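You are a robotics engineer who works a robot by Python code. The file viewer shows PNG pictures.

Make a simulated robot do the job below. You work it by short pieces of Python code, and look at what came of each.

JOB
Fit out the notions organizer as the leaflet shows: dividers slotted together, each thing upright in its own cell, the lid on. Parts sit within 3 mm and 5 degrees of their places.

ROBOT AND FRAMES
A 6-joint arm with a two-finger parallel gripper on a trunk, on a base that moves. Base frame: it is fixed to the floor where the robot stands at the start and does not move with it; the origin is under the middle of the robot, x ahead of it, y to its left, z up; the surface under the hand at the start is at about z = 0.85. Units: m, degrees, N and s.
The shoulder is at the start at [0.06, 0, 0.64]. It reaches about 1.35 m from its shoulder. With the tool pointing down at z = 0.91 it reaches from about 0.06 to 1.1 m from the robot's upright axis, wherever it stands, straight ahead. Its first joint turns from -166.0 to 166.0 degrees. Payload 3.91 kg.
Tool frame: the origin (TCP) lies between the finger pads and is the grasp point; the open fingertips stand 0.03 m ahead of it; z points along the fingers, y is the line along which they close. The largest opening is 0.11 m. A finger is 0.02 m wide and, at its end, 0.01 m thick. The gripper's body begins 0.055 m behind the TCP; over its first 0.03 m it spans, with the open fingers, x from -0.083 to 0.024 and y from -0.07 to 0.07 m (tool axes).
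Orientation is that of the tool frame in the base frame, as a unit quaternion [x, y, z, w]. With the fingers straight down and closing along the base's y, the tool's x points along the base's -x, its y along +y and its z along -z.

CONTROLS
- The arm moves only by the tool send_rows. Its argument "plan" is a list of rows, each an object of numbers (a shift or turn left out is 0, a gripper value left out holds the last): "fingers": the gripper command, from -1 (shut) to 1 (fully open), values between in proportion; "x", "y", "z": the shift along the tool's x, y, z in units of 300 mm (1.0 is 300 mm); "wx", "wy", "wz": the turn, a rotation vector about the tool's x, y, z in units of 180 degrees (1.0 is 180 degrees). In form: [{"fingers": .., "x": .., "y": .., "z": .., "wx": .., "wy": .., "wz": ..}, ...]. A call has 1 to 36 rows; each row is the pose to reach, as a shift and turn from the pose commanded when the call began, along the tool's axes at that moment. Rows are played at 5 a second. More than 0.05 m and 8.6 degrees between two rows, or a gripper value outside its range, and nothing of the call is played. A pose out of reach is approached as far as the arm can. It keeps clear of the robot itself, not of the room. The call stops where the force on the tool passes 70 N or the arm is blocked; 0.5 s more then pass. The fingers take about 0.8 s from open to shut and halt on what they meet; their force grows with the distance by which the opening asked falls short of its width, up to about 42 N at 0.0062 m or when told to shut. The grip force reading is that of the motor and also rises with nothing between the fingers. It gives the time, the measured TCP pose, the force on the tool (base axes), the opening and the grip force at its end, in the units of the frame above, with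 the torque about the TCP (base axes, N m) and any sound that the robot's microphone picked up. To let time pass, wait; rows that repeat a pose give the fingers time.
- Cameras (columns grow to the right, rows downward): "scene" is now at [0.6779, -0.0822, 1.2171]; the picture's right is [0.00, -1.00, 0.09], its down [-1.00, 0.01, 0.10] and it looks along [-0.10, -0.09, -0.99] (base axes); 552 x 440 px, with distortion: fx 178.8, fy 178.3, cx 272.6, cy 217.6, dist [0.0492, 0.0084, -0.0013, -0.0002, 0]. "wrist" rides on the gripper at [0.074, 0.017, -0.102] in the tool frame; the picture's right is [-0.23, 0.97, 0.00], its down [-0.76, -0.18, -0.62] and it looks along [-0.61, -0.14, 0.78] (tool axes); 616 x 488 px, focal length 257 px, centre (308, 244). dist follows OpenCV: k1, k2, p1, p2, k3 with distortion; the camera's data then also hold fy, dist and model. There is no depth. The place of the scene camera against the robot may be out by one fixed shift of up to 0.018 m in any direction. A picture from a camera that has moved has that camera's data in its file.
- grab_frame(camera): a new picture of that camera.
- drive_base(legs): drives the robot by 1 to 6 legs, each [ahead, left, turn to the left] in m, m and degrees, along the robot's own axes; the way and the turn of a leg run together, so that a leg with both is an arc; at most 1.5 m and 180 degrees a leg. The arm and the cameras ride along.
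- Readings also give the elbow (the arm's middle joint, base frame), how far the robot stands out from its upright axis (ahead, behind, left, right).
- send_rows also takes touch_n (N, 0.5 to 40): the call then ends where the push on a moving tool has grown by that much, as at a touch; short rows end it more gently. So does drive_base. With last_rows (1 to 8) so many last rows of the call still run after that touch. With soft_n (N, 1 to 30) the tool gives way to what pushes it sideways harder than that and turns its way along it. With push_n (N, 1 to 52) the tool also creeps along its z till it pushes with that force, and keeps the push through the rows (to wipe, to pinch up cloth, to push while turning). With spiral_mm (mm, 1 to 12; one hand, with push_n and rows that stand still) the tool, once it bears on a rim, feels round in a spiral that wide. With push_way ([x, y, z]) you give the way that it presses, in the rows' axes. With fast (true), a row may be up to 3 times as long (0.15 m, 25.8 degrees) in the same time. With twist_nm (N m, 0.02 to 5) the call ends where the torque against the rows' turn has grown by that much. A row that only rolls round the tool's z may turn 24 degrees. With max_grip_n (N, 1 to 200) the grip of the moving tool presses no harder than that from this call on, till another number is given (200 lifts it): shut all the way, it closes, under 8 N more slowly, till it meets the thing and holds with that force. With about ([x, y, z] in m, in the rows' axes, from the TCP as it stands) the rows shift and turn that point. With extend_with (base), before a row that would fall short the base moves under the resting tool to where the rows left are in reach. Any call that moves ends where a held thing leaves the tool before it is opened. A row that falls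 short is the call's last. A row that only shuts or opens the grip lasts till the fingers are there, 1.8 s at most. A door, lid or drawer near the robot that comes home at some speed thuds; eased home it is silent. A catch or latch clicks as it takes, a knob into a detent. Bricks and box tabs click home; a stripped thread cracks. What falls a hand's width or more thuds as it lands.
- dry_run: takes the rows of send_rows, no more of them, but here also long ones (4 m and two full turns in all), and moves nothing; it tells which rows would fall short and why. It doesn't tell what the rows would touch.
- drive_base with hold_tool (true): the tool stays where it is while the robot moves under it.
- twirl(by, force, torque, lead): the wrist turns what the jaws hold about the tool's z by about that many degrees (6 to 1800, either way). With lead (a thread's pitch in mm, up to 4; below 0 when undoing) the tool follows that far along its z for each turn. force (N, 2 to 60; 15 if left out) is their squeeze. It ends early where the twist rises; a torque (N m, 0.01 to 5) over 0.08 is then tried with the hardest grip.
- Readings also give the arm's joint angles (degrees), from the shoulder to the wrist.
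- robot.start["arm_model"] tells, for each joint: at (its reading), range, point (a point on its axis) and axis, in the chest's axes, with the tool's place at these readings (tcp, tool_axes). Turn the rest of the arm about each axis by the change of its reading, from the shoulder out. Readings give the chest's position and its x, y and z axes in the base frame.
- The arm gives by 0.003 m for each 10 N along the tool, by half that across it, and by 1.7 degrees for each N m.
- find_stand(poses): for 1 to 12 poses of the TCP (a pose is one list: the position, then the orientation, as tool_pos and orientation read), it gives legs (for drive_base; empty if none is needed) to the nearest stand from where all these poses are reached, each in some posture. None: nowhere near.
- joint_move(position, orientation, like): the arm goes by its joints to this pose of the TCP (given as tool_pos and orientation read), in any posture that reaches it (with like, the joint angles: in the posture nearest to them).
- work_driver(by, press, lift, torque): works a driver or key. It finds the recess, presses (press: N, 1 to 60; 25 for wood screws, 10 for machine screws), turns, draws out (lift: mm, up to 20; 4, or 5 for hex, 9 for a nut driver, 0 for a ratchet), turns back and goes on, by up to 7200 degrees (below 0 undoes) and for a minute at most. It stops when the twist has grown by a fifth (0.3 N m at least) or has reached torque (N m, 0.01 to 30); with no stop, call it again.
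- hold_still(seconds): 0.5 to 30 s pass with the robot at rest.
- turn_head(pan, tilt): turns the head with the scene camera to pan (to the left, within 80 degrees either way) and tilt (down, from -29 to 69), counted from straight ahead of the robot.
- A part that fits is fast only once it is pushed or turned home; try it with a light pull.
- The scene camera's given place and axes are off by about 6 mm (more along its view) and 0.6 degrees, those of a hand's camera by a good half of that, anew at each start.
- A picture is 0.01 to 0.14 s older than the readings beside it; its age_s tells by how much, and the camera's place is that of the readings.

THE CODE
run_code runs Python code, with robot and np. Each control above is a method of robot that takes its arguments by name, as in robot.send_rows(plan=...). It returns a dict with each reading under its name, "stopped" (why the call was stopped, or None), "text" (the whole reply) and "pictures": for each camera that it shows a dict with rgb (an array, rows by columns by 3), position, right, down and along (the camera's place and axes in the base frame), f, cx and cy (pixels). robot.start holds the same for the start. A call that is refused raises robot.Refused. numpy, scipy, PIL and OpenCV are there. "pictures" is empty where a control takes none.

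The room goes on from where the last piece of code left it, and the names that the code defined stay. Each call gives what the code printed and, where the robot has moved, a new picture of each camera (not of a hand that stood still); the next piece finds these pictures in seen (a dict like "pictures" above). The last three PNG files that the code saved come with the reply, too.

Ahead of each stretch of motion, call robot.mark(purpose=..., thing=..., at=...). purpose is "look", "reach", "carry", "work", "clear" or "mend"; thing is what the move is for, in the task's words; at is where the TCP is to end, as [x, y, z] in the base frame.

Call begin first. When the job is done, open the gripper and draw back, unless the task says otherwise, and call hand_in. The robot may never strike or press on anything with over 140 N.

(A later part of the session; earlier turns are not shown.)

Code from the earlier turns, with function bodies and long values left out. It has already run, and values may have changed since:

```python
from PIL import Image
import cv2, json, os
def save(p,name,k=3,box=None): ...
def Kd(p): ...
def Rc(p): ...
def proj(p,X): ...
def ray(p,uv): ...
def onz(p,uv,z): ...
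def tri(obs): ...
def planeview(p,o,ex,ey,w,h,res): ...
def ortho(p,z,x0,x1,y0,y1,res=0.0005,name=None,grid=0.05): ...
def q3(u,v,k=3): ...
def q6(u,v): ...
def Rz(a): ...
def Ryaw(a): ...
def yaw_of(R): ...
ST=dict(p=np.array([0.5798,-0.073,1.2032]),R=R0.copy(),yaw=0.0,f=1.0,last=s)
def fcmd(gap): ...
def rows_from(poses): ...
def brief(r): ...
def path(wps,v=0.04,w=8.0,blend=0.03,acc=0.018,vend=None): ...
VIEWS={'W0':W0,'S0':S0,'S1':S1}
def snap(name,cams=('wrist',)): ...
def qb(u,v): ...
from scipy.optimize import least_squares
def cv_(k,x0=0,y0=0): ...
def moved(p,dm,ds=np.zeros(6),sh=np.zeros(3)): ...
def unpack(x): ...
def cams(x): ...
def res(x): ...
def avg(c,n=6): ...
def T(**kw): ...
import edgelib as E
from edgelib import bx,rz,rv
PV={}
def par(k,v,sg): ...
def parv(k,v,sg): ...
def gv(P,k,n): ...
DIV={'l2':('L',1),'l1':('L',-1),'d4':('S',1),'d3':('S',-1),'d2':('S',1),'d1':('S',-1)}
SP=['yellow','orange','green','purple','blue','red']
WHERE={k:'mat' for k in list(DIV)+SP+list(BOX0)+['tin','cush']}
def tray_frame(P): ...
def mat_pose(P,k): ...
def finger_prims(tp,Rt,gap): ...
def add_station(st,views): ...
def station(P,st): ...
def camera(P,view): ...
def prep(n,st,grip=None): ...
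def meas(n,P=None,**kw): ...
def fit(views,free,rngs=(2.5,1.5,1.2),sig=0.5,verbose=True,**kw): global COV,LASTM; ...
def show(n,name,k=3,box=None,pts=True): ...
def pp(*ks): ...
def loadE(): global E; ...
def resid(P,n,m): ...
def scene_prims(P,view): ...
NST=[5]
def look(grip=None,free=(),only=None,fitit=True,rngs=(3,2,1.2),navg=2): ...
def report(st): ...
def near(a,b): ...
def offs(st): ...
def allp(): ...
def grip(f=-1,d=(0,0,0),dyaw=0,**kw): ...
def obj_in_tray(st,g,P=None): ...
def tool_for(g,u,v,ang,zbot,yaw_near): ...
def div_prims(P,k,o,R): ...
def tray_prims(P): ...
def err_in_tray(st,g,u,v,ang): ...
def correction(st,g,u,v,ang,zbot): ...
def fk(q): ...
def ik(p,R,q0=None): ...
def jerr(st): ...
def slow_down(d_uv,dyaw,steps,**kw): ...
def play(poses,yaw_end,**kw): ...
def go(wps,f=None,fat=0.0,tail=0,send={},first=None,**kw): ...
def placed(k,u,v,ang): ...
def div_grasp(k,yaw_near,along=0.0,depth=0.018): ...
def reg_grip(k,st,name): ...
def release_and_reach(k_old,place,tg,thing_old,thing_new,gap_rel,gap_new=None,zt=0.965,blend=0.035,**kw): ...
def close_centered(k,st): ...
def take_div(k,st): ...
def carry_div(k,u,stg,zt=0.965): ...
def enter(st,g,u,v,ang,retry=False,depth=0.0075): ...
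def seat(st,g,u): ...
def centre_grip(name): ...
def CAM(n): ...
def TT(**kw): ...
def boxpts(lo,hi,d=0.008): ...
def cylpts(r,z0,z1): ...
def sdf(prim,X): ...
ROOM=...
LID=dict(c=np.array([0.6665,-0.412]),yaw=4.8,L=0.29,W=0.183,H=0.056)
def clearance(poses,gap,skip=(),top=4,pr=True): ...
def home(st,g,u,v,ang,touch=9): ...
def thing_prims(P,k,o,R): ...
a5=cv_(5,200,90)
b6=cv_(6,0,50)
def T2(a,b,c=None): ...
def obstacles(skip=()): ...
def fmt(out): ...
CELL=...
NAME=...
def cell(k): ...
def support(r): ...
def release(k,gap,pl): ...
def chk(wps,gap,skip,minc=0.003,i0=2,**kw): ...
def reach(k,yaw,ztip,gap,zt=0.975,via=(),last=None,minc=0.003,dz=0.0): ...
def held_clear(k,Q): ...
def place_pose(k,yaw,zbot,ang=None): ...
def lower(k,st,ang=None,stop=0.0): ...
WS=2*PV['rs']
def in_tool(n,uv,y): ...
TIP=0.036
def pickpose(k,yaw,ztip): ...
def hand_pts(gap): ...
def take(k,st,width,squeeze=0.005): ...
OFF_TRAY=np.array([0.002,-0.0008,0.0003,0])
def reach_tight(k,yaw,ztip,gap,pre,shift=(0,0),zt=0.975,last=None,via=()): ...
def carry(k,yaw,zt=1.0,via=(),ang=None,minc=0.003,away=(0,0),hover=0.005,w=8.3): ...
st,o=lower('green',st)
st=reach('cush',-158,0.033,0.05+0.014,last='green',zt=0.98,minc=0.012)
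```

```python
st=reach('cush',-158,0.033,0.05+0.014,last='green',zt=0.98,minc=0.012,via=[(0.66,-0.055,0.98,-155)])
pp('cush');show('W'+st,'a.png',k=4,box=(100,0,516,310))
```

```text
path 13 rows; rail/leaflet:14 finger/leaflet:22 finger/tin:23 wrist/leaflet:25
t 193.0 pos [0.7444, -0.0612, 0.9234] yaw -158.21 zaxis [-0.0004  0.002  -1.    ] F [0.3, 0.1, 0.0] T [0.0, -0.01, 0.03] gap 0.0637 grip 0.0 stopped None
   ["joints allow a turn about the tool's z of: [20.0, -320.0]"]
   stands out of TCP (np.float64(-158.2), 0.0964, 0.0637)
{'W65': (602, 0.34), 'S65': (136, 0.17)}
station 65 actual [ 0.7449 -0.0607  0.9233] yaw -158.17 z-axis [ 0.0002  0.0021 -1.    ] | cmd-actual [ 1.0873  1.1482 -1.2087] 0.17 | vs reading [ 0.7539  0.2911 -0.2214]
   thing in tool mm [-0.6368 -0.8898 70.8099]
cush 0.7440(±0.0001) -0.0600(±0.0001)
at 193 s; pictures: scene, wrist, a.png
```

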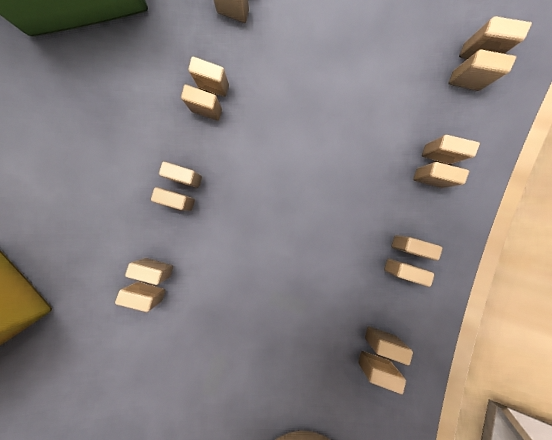

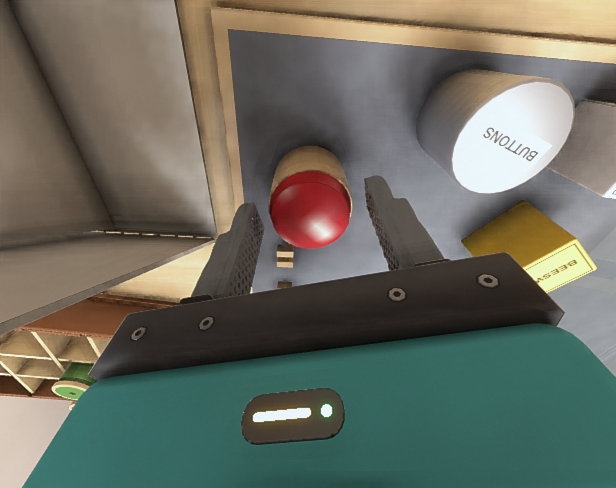

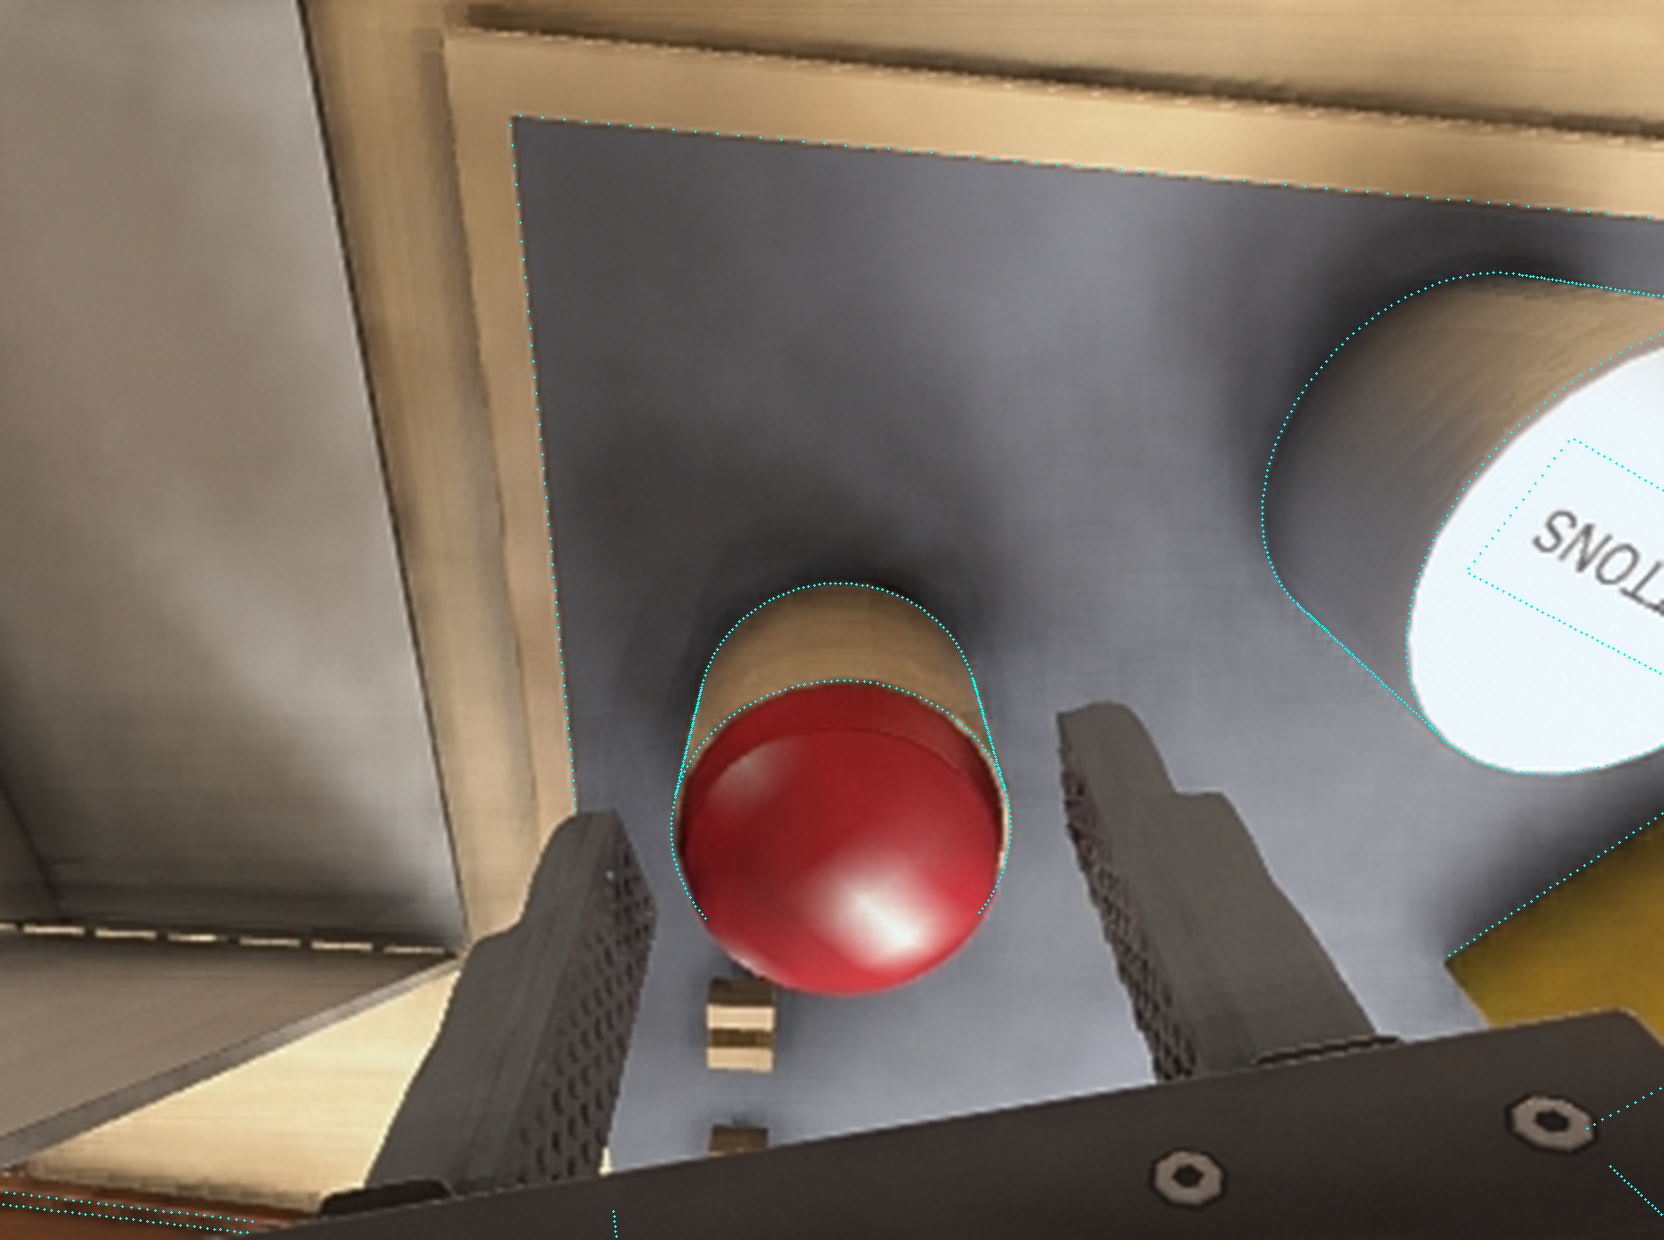

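```python
take('cush',st,0.05)
st=carry('cush',-132,zt=1.0,via=[(0.65,-0.05,1.0,-152)],minc=0.008)
show('W'+st,'a.png',k=4,box=(100,0,516,310))
```

```text
thing in tool mm [-0.6368 -0.8898 70.8099]
t 194.3 pos [0.7449, -0.0612, 0.9235] yaw -158.21 zaxis [-0.0027  0.0035 -1.    ] F [1.1, 0.1, 1.2] T [0.0, -0.05, 0.01] gap 0.0484 grip 19.8 stopped None
   ['mean force: [-0.23, -0.33, 0.72]', "joints allow a turn about the tool's z of: [20.0, -320.0]"]
   path 15 rows; rail/leaflet:19 cam/wall:28 wrist/leaflet:29 finger/leaflet:29
   held clears [('tray', np.float64(5.5)), ('d4', np.float64(10.1)), ('l1', np.float64(10.8)), ('d2', np.float64(45.1))]
t 198.4 pos [0.5525, 0.2643, 0.9629] yaw -132.10 zaxis [-0.0045  0.0002 -1.    ] F [0.0, -0.5, -0.5] T [-0.02, 0.01, 0.0] gap 0.0484 grip 20.3 stopped None
   ["joints allow a turn about the tool's z of: [10.0, -330.0]"]
{'W66': (781, 0.32), 'S66': (2407, 0.23)}
station 66 actual [0.5525 0.2643 0.9627] yaw -132.03 z-axis [-0.0061  0.002  -1.    ] | cmd-actual [2.8192 0.6953 1.3792] 0.03 | vs reading [-0.2092  0.1655 -0.0752]
g_cush -0.0003(±0.0002) 0.0003(±0.0001) 0.0700(±0.0005) -0.0042(±0.0072) -0.0040(±0.0091) -0.0000(±0.0100)
in tray: du 1.35 dv -0.80 mm  dyaw 118.78  bottom 40.6 mm over floor (rim 35.9) tilt [-0.23  0.31]
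at 198 s; pictures: scene, wrist, a.png
```

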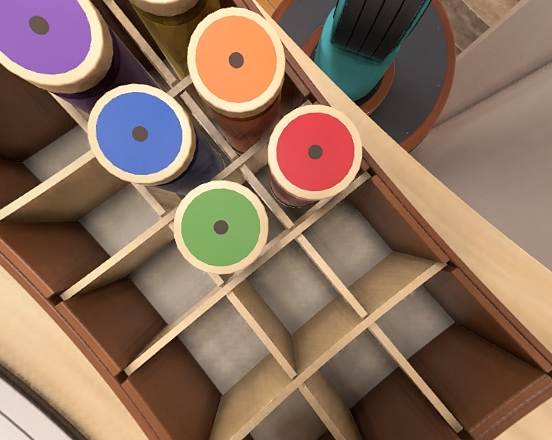

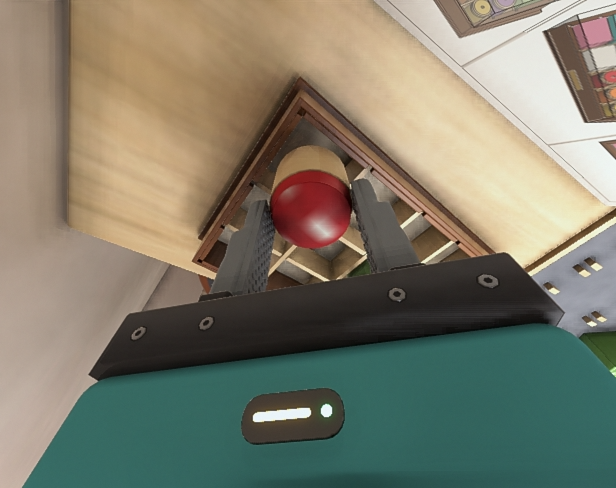

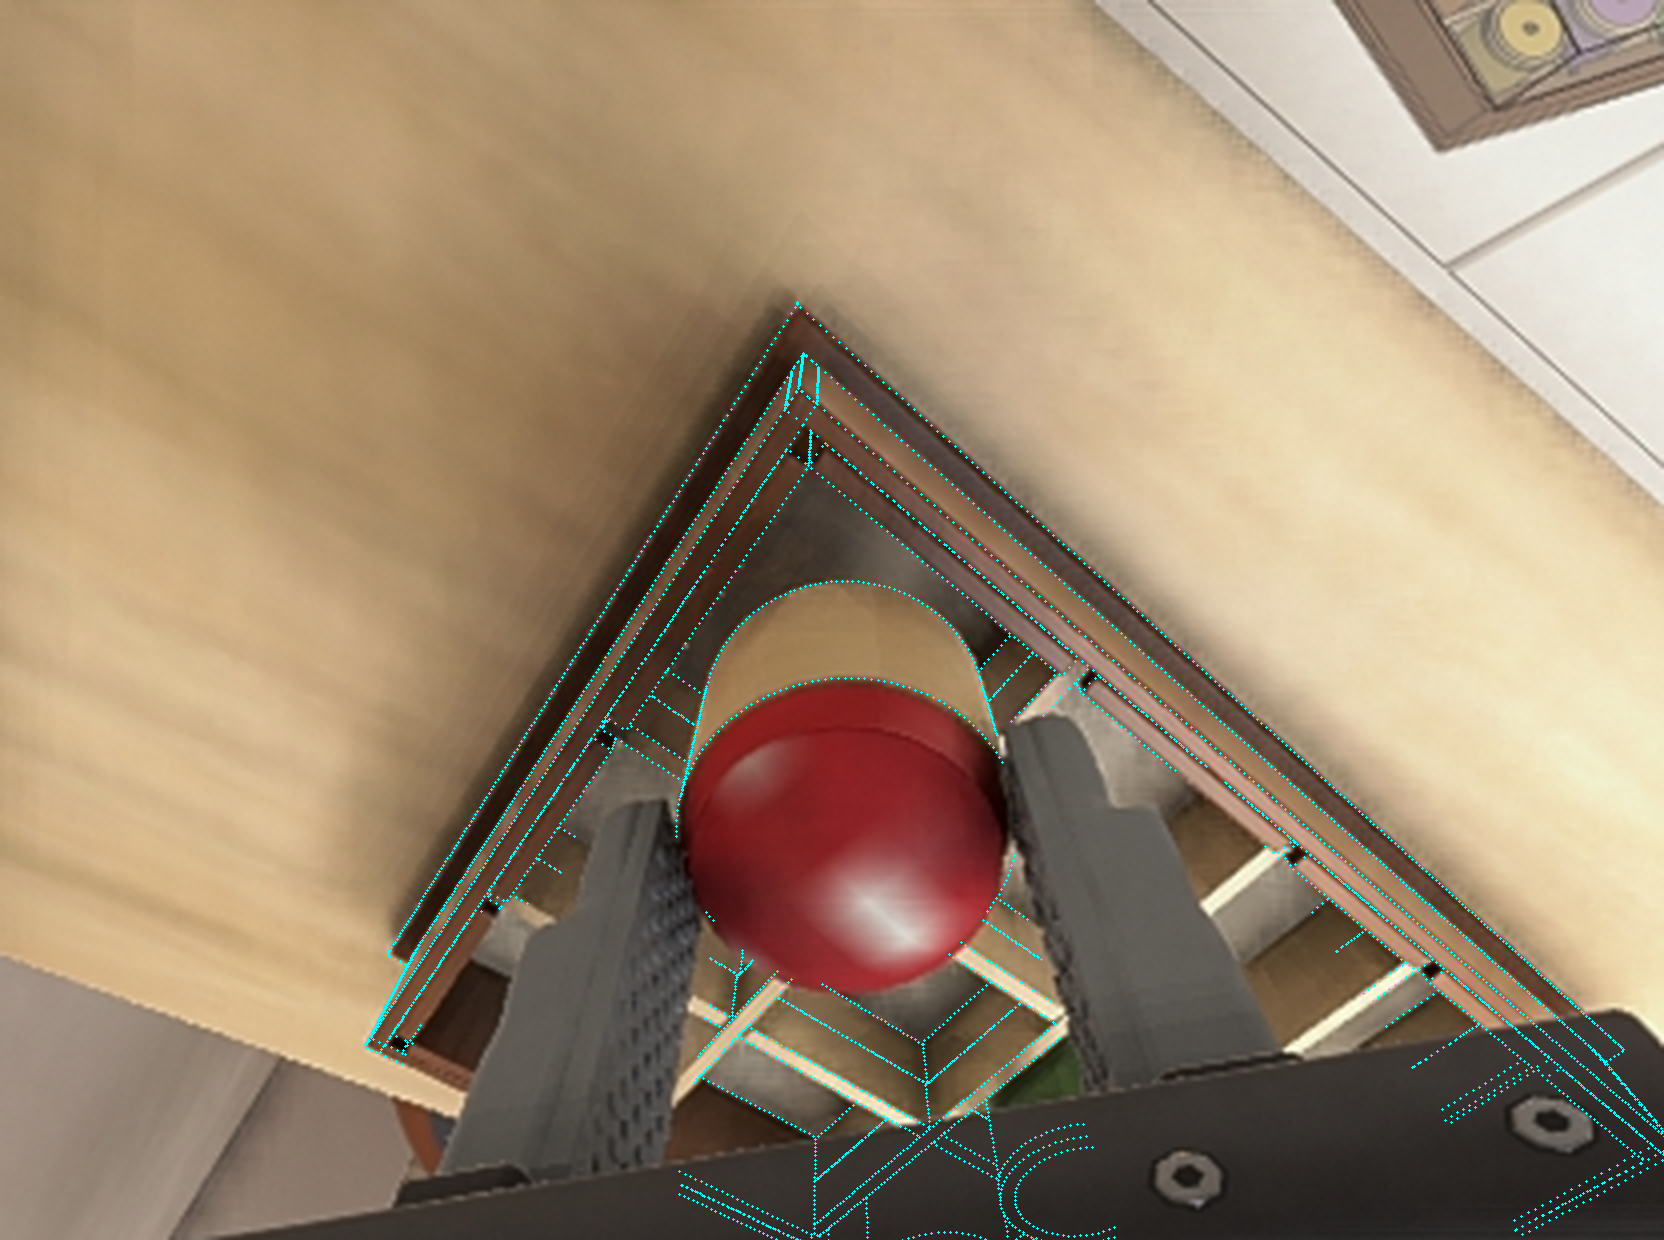

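```python
print({k:np.round((gv(PV,'in_'+k,2)-cell(k))*1e3,1) for k in SP})
st,o=lower('cush',st,stop=0.0023)
assert o[2]-PV['zf']<0.004
release('cush',0.05+0.006,(*(o[:2]),0))
def draw_lid(n,name,k=3,box=None,enh=2.5,extra=None):
    v=VIEWS[n];im=v.get('avg',v['rgb']).astype(np.float32);box=box or (0,0,im.shape[1],im.shape[0])
    bl=cv2.GaussianBlur(im,(0,0),12);im=np.clip(bl+(im-bl)*enh,0,255).astype(np.uint8)
    im=Image.fromarray(im).crop(box);im=np.array(im.resize((im.width*k,im.height*k),Image.BICUBIC));cam=CAM(n)
    pr=extra if extra is not None else [bx(np.r_[LID['c'],PV['zm']],rz(LID['yaw']),[-LID['L']/2,-LID['W']/2,0],[LID['L']/2,LID['W']/2,LID['H']],'lid')]
    I,S,_=E.samples(pr,cam,proj,step=5);Xp=E.points(pr,I,S);d=Xp-cam['position'];ok=d@cam['along']/np.linalg.norm(d,axis=1)>.3
    for u in (proj(cam,Xp[ok])-box[:2]+0.5)*k-0.5:
        if abs(u).max()<5000: cv2.circle(im,(int(round(u[0])),int(round(u[1]))),1,(255,0,0),-1)
    Image.fromarray(im).save(name)
draw_lid('W53','a.png',k=4,box=(0,0,460,300));draw_lid('W56','b.png',k=3,box=(0,0,616,330));draw_lid('S50','c.png',k=3)
```

```text
{'yellow': array([-0.5, -0.4]), 'orange': array([-0.9,  0.7]), 'green': array([ 0. , -0.3]), 'purple': array([-1.2,  1.9]), 'blue': array([0.3, 0.5]), 'red': array([-0.4, -1.5])}
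t 200.7 pos [0.554, 0.2672, 0.9267] yaw -132.20 zaxis [-0.0037 -0.0016 -1.    ] F [-0.5, 0.5, 0.1] T [0.02, -0.01, 0.01] gap 0.0484 grip 20.2 stopped None
   ["joints allow a turn about the tool's z of: [10.0, -330.0]"]
{'W67': (598, 0.49), 'S67': (1868, 0.36)}
station 67 actual [0.5537 0.2661 0.9266] yaw -132.06 z-axis [-0.0061 -0.0003 -1.    ] | cmd-actual [ 2.1109 -0.4187 -0.7714] 0.06 | vs reading [ 0.3785 -0.3525 -0.0236]
in tray: du -0.48 dv 0.03 mm  dyaw 118.74  bottom 3.9 mm over floor (rim 35.9) tilt [-0.08  0.38]
t 201.6 pos [0.5543, 0.2672, 0.9264] yaw -132.20 zaxis [-0.0063 -0.0006 -1.    ] F [-0.2, 0.0, -0.2] T [-0.01, 0.0, 0.03] gap 0.0563 grip 0.0 stopped None
   ['mean force: [0.12, -0.06, -0.01]', "joints allow a turn about the tool's z of: [10.0, -330.0]"]
at 202 s; pictures: scene, wrist, a.png, b.png, c.png
```

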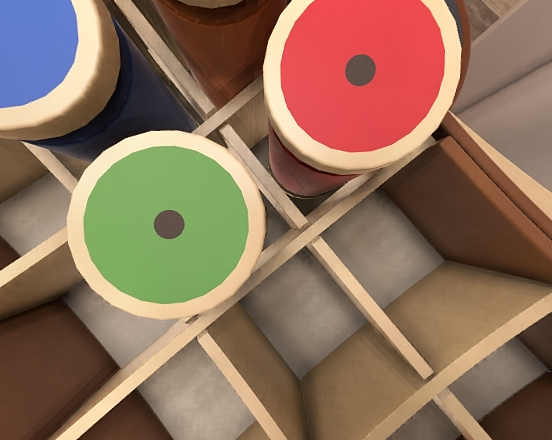

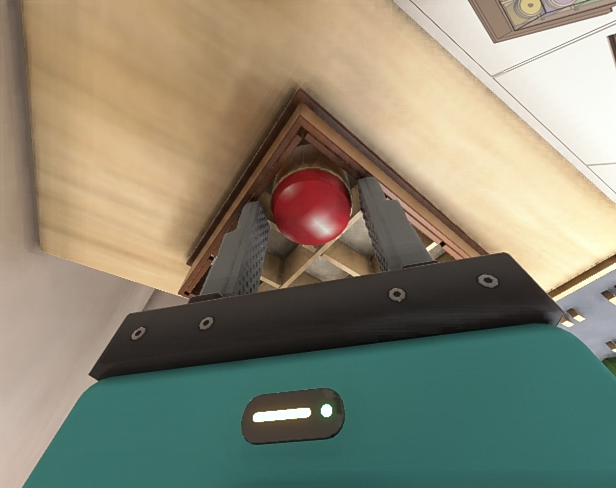

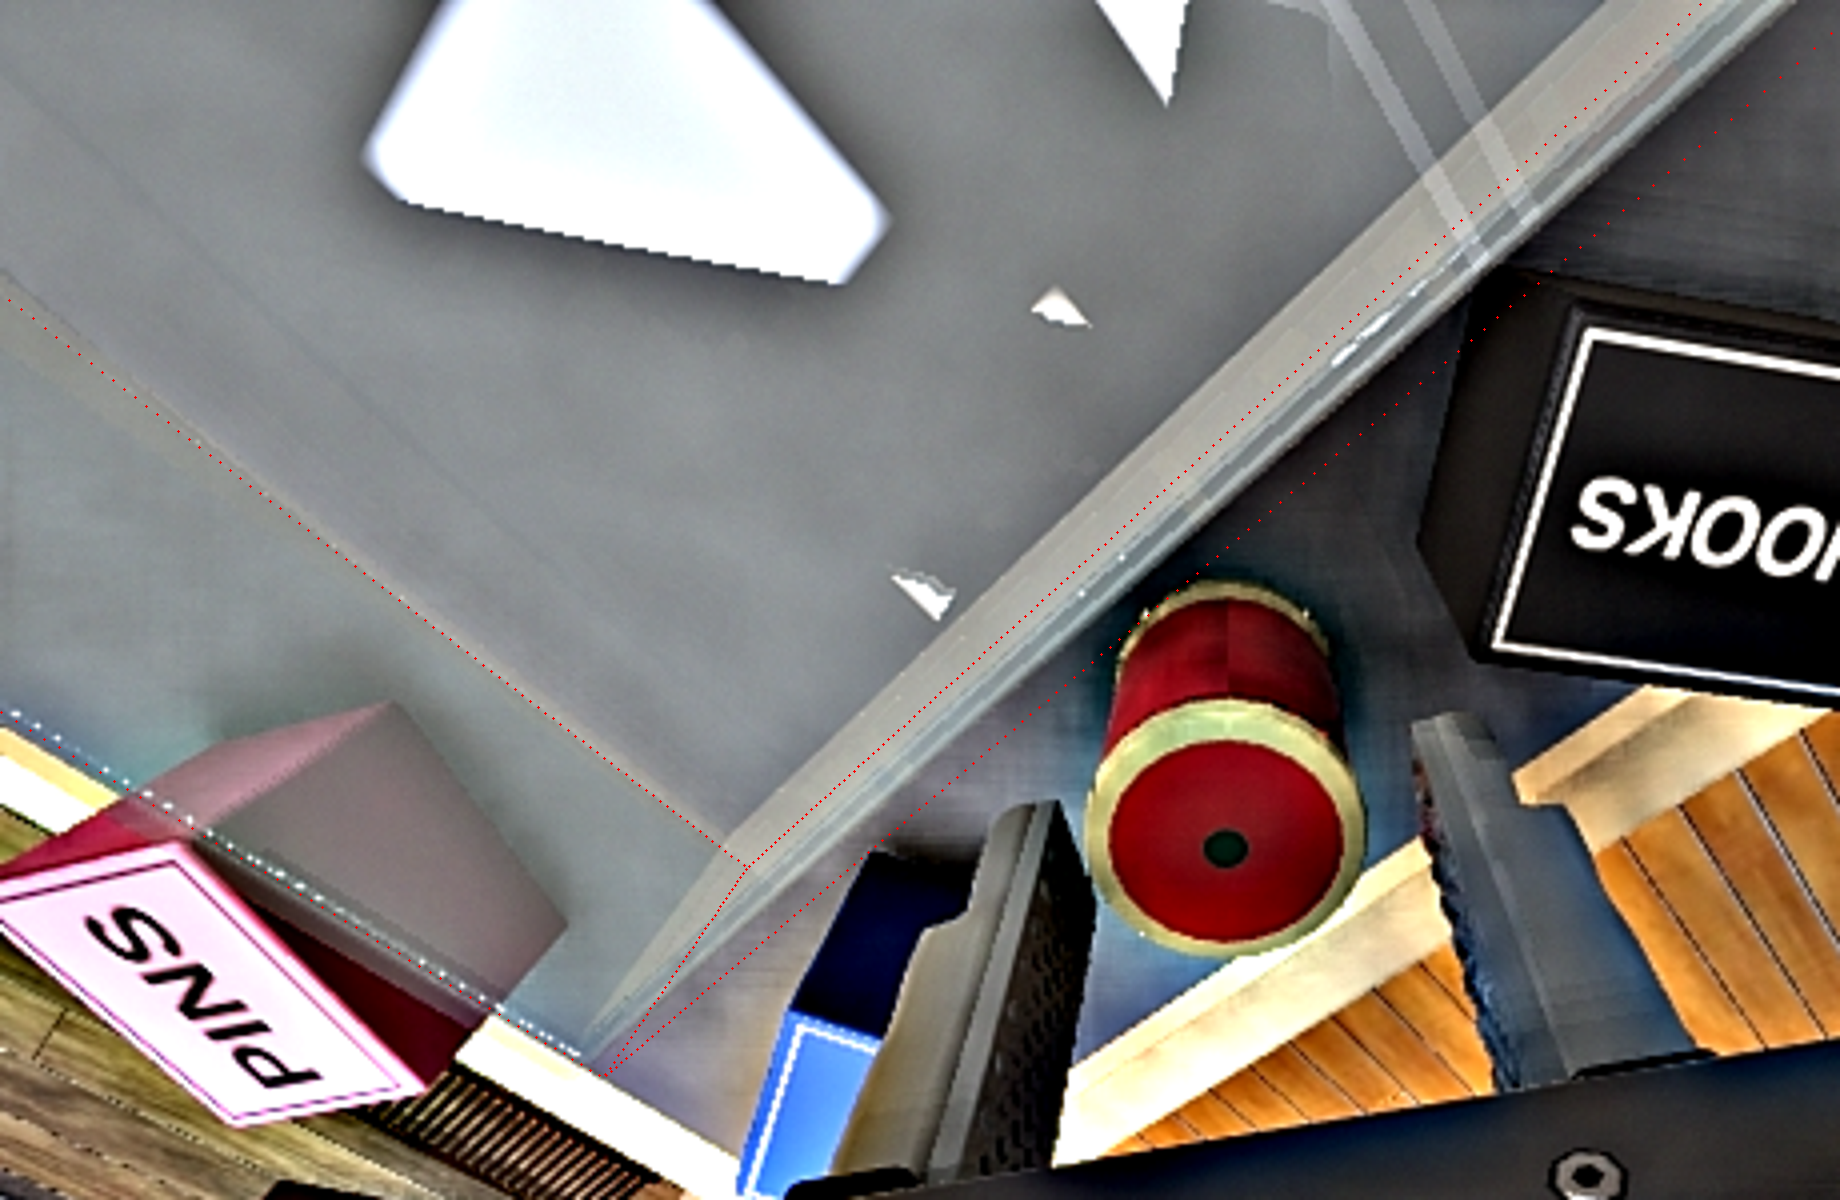

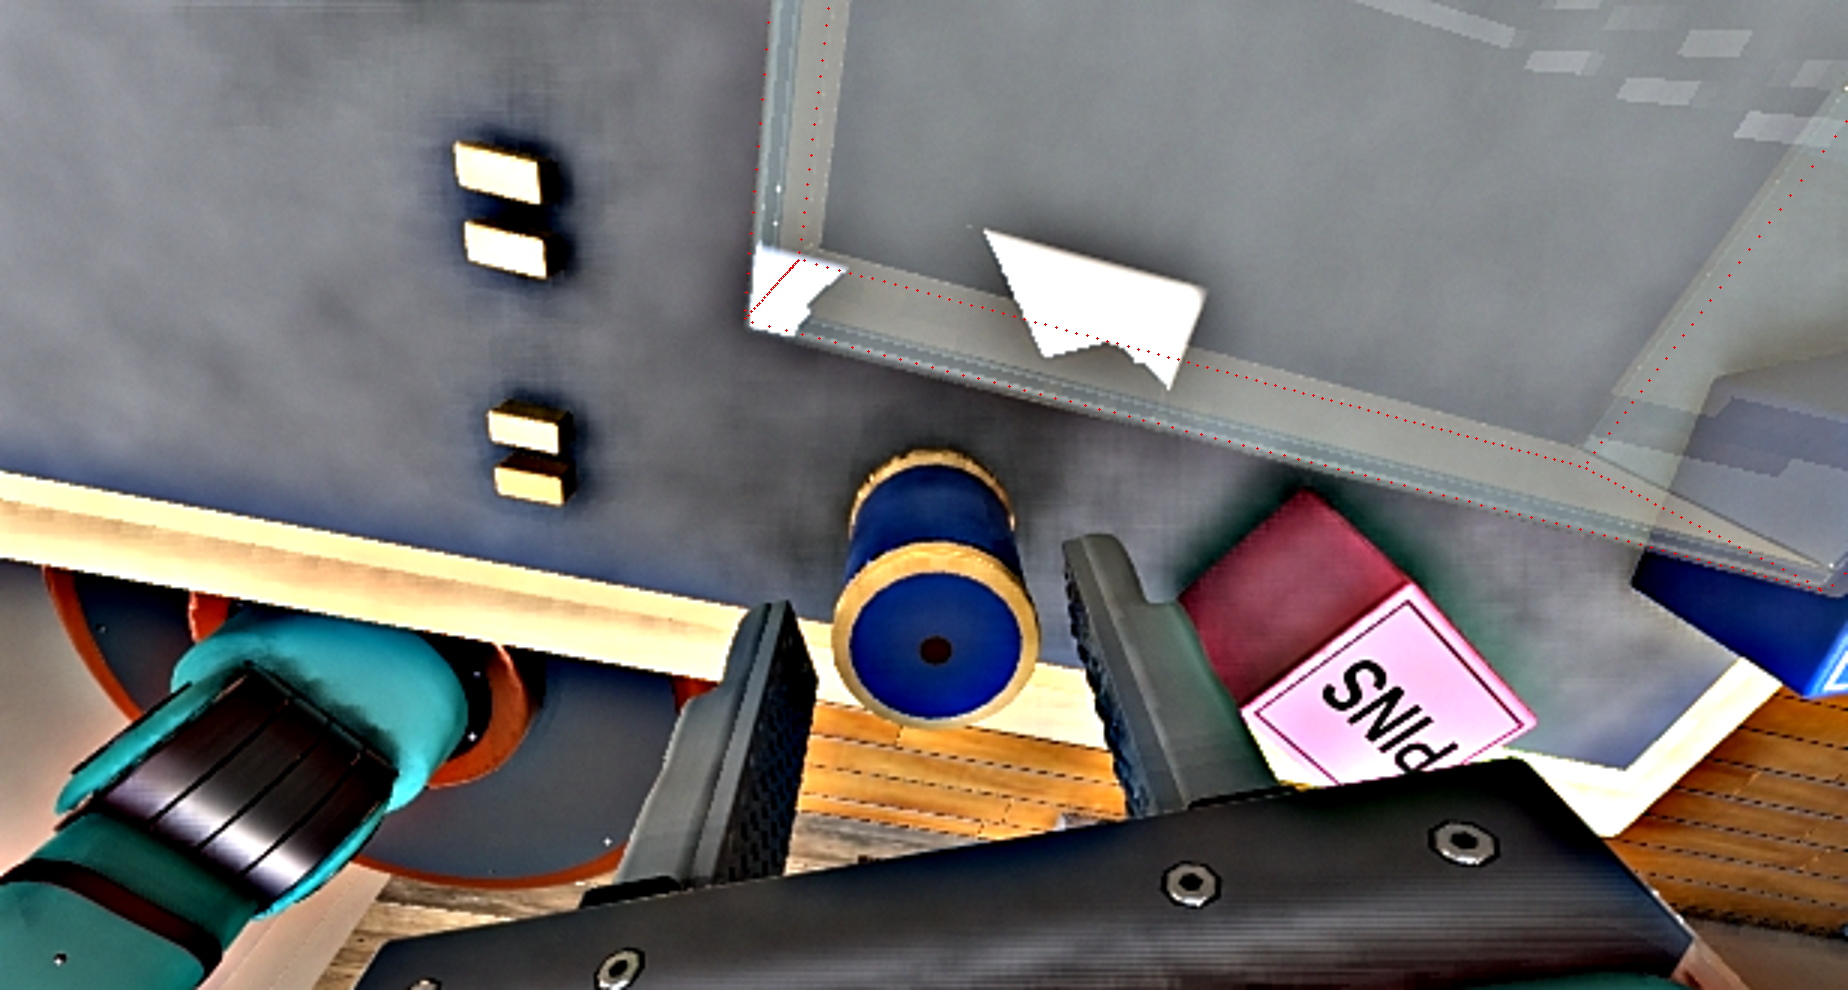

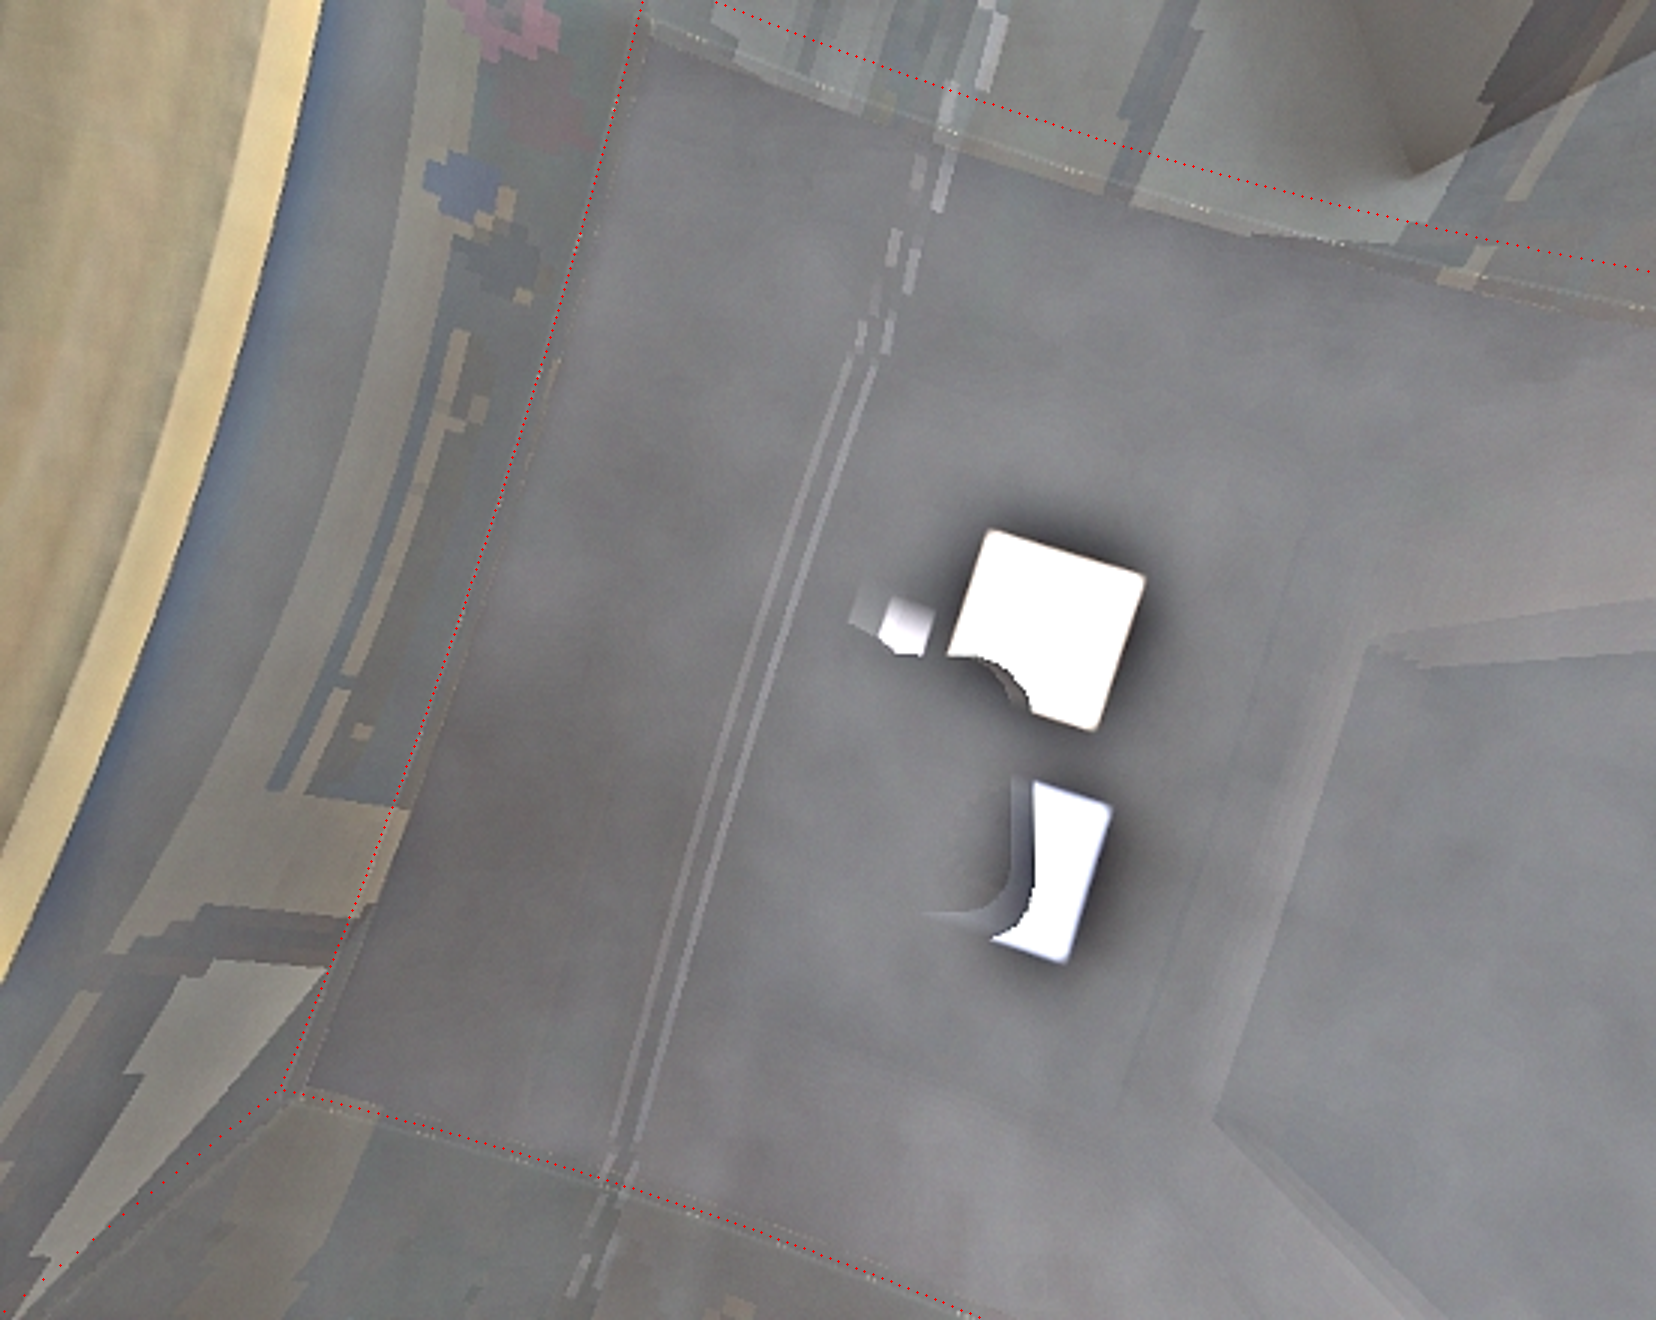

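```python
c4=cv_(4);c3_=cv_(3)
LP=[('W53',c4,'top','R',[(1790,0),(1500,252),(1130,595),(800,880)]),('W53',c4,'in','R',[(1608,0),(1250,335),(950,625),(728,835)]),('W53',c4,'in','N',[(0,270),(400,585),(728,835)]),
('W56',c3_,'top','N',[(750,328),(1100,415),(1500,512),(1820,590)]),('W56',c3_,'top','L',[(770,0),(758,245)]),('W56',c3_,'in','N',[(822,248),(1200,350),(1595,455)]),('W56',c3_,'in','L',[(848,0),(826,230)]),
('S50',c3_,'in','F',[(560,360),(410,810),(305,1085)]),('S50',c3_,'in','R',[(1100,195),(1400,262),(1655,325)]),
('W0',b6,'top','F',[(868,1378)]),('W0',b6,'top','N',[(122,612),(712,390)]),('S0',a5,'top','F',[(924,183),(1460,140)]),('S0',a5,'top','L',[(924,183),(932,700)]),('W2',c3_,'top','L',[(262,640),(272,300)]),('W2',c3_,'top','F',[(262,640)])]
def lid_res(x):
    cx,cy,yw,L,W,H,t=x;R=rz(yw);out=[]
    for n,cv,kind,side,pts in LP:
        z=PV['zm']+(H if kind=='top' else 0);m=0 if kind=='top' else t
        Y=(np.atleast_2d(onz(CAM(n),[cv(*a) for a in pts],z))-[cx,cy,0])@R
        out+=list({'R':Y[:,1]+W/2-m,'L':Y[:,1]-W/2+m,'N':Y[:,0]+L/2-m,'F':Y[:,0]-L/2+m}[side]*1e3*(0.4 if n in('W0','S0','W2') else 1))
    return np.array(out)
so=least_squares(lid_res,[.669,-.405,3.9,.283,.176,.06,.003],x_scale=[.001,.001,1,.001,.001,.001,.001],loss='soft_l1',f_scale=0.3);print(so.x,so.fun.round(1))
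print('tray outer',PV['Li']+2*PV['tl']+2*PV['tw'],PV['Wi']+2*PV['tl']+2*PV['tw'],'plate margin',PV['bm'])
LID.update(c=so.x[:2],yaw=so.x[2],L=so.x[3],W=so.x[4],H=so.x[5],t=so.x[6])
for k,yaw in(('needles',-151.8),('hooks',-42.9),('snaps',-59.5),('pins',-22.4)):
    q=pickpose(k,yaw,0.0385);w=PV['bw'] if k in('needles','hooks') else PV['bl']
    print(k,fmt(clearance([q,q+[0,0,0.02,0],q+[0,0,0.04,0]],w+0.011,skip=[k],top=3,pr=False)))
```

```text
[ 0.6689 -0.4041  4.1629  0.2848  0.1759  0.0603  0.0033] [ 0.1  0.3 -0.9 -0.5  0.1  0.6  0.1  0.2  0.5 -0.3  0.3  0.  -0.2 -0.1 -0.   0.6 -0.3  0.3 -0.1 -0.4  0.7 -0.4  0.2  0.2 -0.   0.1 -1.6 -0.3 -0.1  0.1  0.8
 -0.2 -0.6  0.  -1.8  0.5 -0.5 -0.8]
tray outer 0.27538632464272284 0.16714697290839228 plate margin 0.0051838115605607376
needles finger/lid:2 finger/pins:32 rail/lid:69
hooks finger/lid:3 finger/snaps:34 head/snaps:50
snaps finger/lid:19 finger/hooks:22 head/wall:28
pins finger/lid:13 head/lid:39 finger/needles:47
at 202 s; pictures: none, as the robot has not moved
```

```python
for k in ['needles','elastic','tin','snaps','pins','chalk','hooks','beeswax']:
    print(k,[round(PV[k+'.%d'%i],4) for i in range(3)], CELL[k], NAME[k])
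print({k:round(v,4) for k,v in PV.items() if not k.startswith('st') and not k.startswith('g_') and '.' not in k})
print(LID, TIP, ROOM.__len__())
print(NST)
```

```text
needles [np.float64(0.544), np.float64(-0.5452), np.float64(-151.8349)] (2, 2) NEEDLES box
elastic [np.float64(0.5736), np.float64(-0.2354), np.float64(130.366)] (4, 2) ELASTIC box
tin [np.float64(0.7988), np.float64(-0.1431), np.float64(75.8586)] (1, 2) BUTTONS tin
snaps [np.float64(0.7999), np.float64(-0.5282), np.float64(-149.4917)] (0, 1) SNAPS box
pins [np.float64(0.4843), np.float64(-0.4627), np.float64(-112.417)] (0, 0) PINS box
chalk [np.float64(0.8011), np.float64(-0.2357), np.float64(-88.5078)] (1, 0) CHALK box
hooks [np.float64(0.7034), np.float64(-0.531), np.float64(-42.9122)] (1, 1) HOOKS box
beeswax [np.float64(0.7227), np.float64(-0.2227), np.float64(148.9543)] (3, 2) BEESWAX box
{'zt': np.float64(0.849), 'zm': np.float64(0.8525), 'Li': np.float64(0.2603), 'Wi': np.float64(0.1521), 'tl': np.float64(0.0041), 'tw': np.float64(0.0034), 'ztop': np.float64(0.888), 'zf': np.float64(0.8521), 'bm': np.float64(0.0052), 'zb': np.float64(0.855), 'sw': np.float64(0.005), 'u0': np.float64(-0.0721), 'u1': np.float64(-0.012), 'u2': np.float64(0.0359), 'u3': np.float64(0.084), 'v0': np.float64(-0.0299), 'v1': np.float64(0.0179), 'Ll': np.float64(0.2669), 'Ls': np.float64(0.1588), 'td': np.float64(0.0039), 'hd': np.float64(0.0317), 'dsw': np.float64(0.0048), 'sd': np.float64(0.0162), 'hL': 0.098, 'hS': 0.056, 'hh': 0.01, 'hw': 0.006, 'hl': 0.007, 'rs': np.float64(0.0193), 'rsl': np.float64(0.0159), 'hs': np.float64(0.0535), 'bl': np.float64(0.0503), 'bw': np.float64(0.0383), 'hb': np.float64(0.0493), 'rt': np.float64(0.0251), 'ht': np.float64(0.0511), 'rp': np.float64(0.0247), 'hp': np.float64(0.0405), 'wc':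 np.float64(-0.5793), 'sc': np.float64(-0.2386), 'wf': np.float64(-0.0002), 'sf': np.float64(-0.0014), 'wb': np.float64(0.3624), 'sb': np.float64(0.0012), 'matl': np.float64(0.5543), 'tb': np.float64(0.004), 'rth': np.float64(0.0187), 'hf': np.float64(0.0037), 'rim': 0.001, 'tla': np.float64(0.0185), 'tlb': np.float64(0.0075)}
{'c': array([ 0.6689, -0.4041]), 'yaw': np.float64(4.162929177238229), 'L': np.float64(0.28479021136617355), 'W': np.float64(0.1759285943623959), 'H': np.float64(0.06028971525963993), 't': np.float64(0.0032689965391979048)} 0.036 5
[67]
at 202 s; pictures: none, as the robot has not moved
```

```python
print([ (n, np.round(VIEWS[n]['position'],3)) for n in VIEWS if n.startswith('S')][-30:] if 'position' in VIEWS['S67'] else VIEWS['S67'].keys())
import os;print(os.getcwd(),sorted(os.listdir('.'))[:80])
a=robot.grab_frame(camera='scene');b=robot.grab_frame(camera='wrist')
A=a['pictures']['scene']['rgb'];B=b['pictures']['wrist']['rgb']
Image.fromarray(A).resize((1104,880),Image.LANCZOS).save('a.png');Image.fromarray(B).resize((1232,976),Image.LANCZOS).save('b.png')
```

```text
[('S38', array([0.605, 0.125, 0.922])), ('S39', array([0.605, 0.124, 0.914])), ('S40', array([ 0.672, -0.003,  0.914])), ('S41', array([ 0.671, -0.003,  0.914])), ('S42', array([0.6  , 0.076, 0.953])), ('S43', array([0.599, 0.077, 0.946])), ('S44', array([0.598, 0.077, 0.913])), ('S45', array([ 0.723, -0.351,  0.936])), ('S46', array([ 0.515, -0.021,  0.98 ])), ('S47', array([ 0.515, -0.021,  0.94 ])), ('S48', array([ 0.514, -0.02 ,  0.94 ])), ('S49', array([ 0.515, -0.019,  0.94 ])), ('S50', array([ 0.751, -0.385,  0.941])), ('S51', array([ 0.563, -0.025,  0.98 ])), ('S52', array([ 0.565, -0.024,  0.94 ])), ('S53', array([ 0.591, -0.637,  0.943])), ('S54', array([0.363, 0.079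, 0.982])), ('S55', array([0.361, 0.08 , 0.944])), ('S56', array([ 0.379, -0.422,  0.944])), ('S57', array([0.408, 0.032, 0.986])), ('S58', array([0.41 , 0.032, 0.944])), ('S59', array([ 0.643, -0.209,  0.943])), ('S60', array([0.361, 0.035, 0.982])), ('S61', array([0.363, 0.036, 0.943])), ('S62', array([ 0.808, -0.193,  0.944])), ('S63', array([0.412, 0.079, 0.985])), ('S64', array([0.411, 0.079, 0.944])), ('S65', array([ 0.642, -0.102,  0.939])), ('S66', array([0.479, 0.183, 0.979])), ('S67', array([0.48 , 0.185, 0.943]))]
/workdir/runs/start0 ['.link', '.mark', '.new', '.shown', '__pycache__', 'a.png', 'b.png', 'c.png', 'edgelib.py', 'l0.png', 'l1.png', 'lw.png', 'now.json', 'o0.png', 'o1.png', 'pics', 'printed.txt', 's1.png', 'scene0.png', 'wrist0.png']
at 202 s; pictures: a.png, b.png
```

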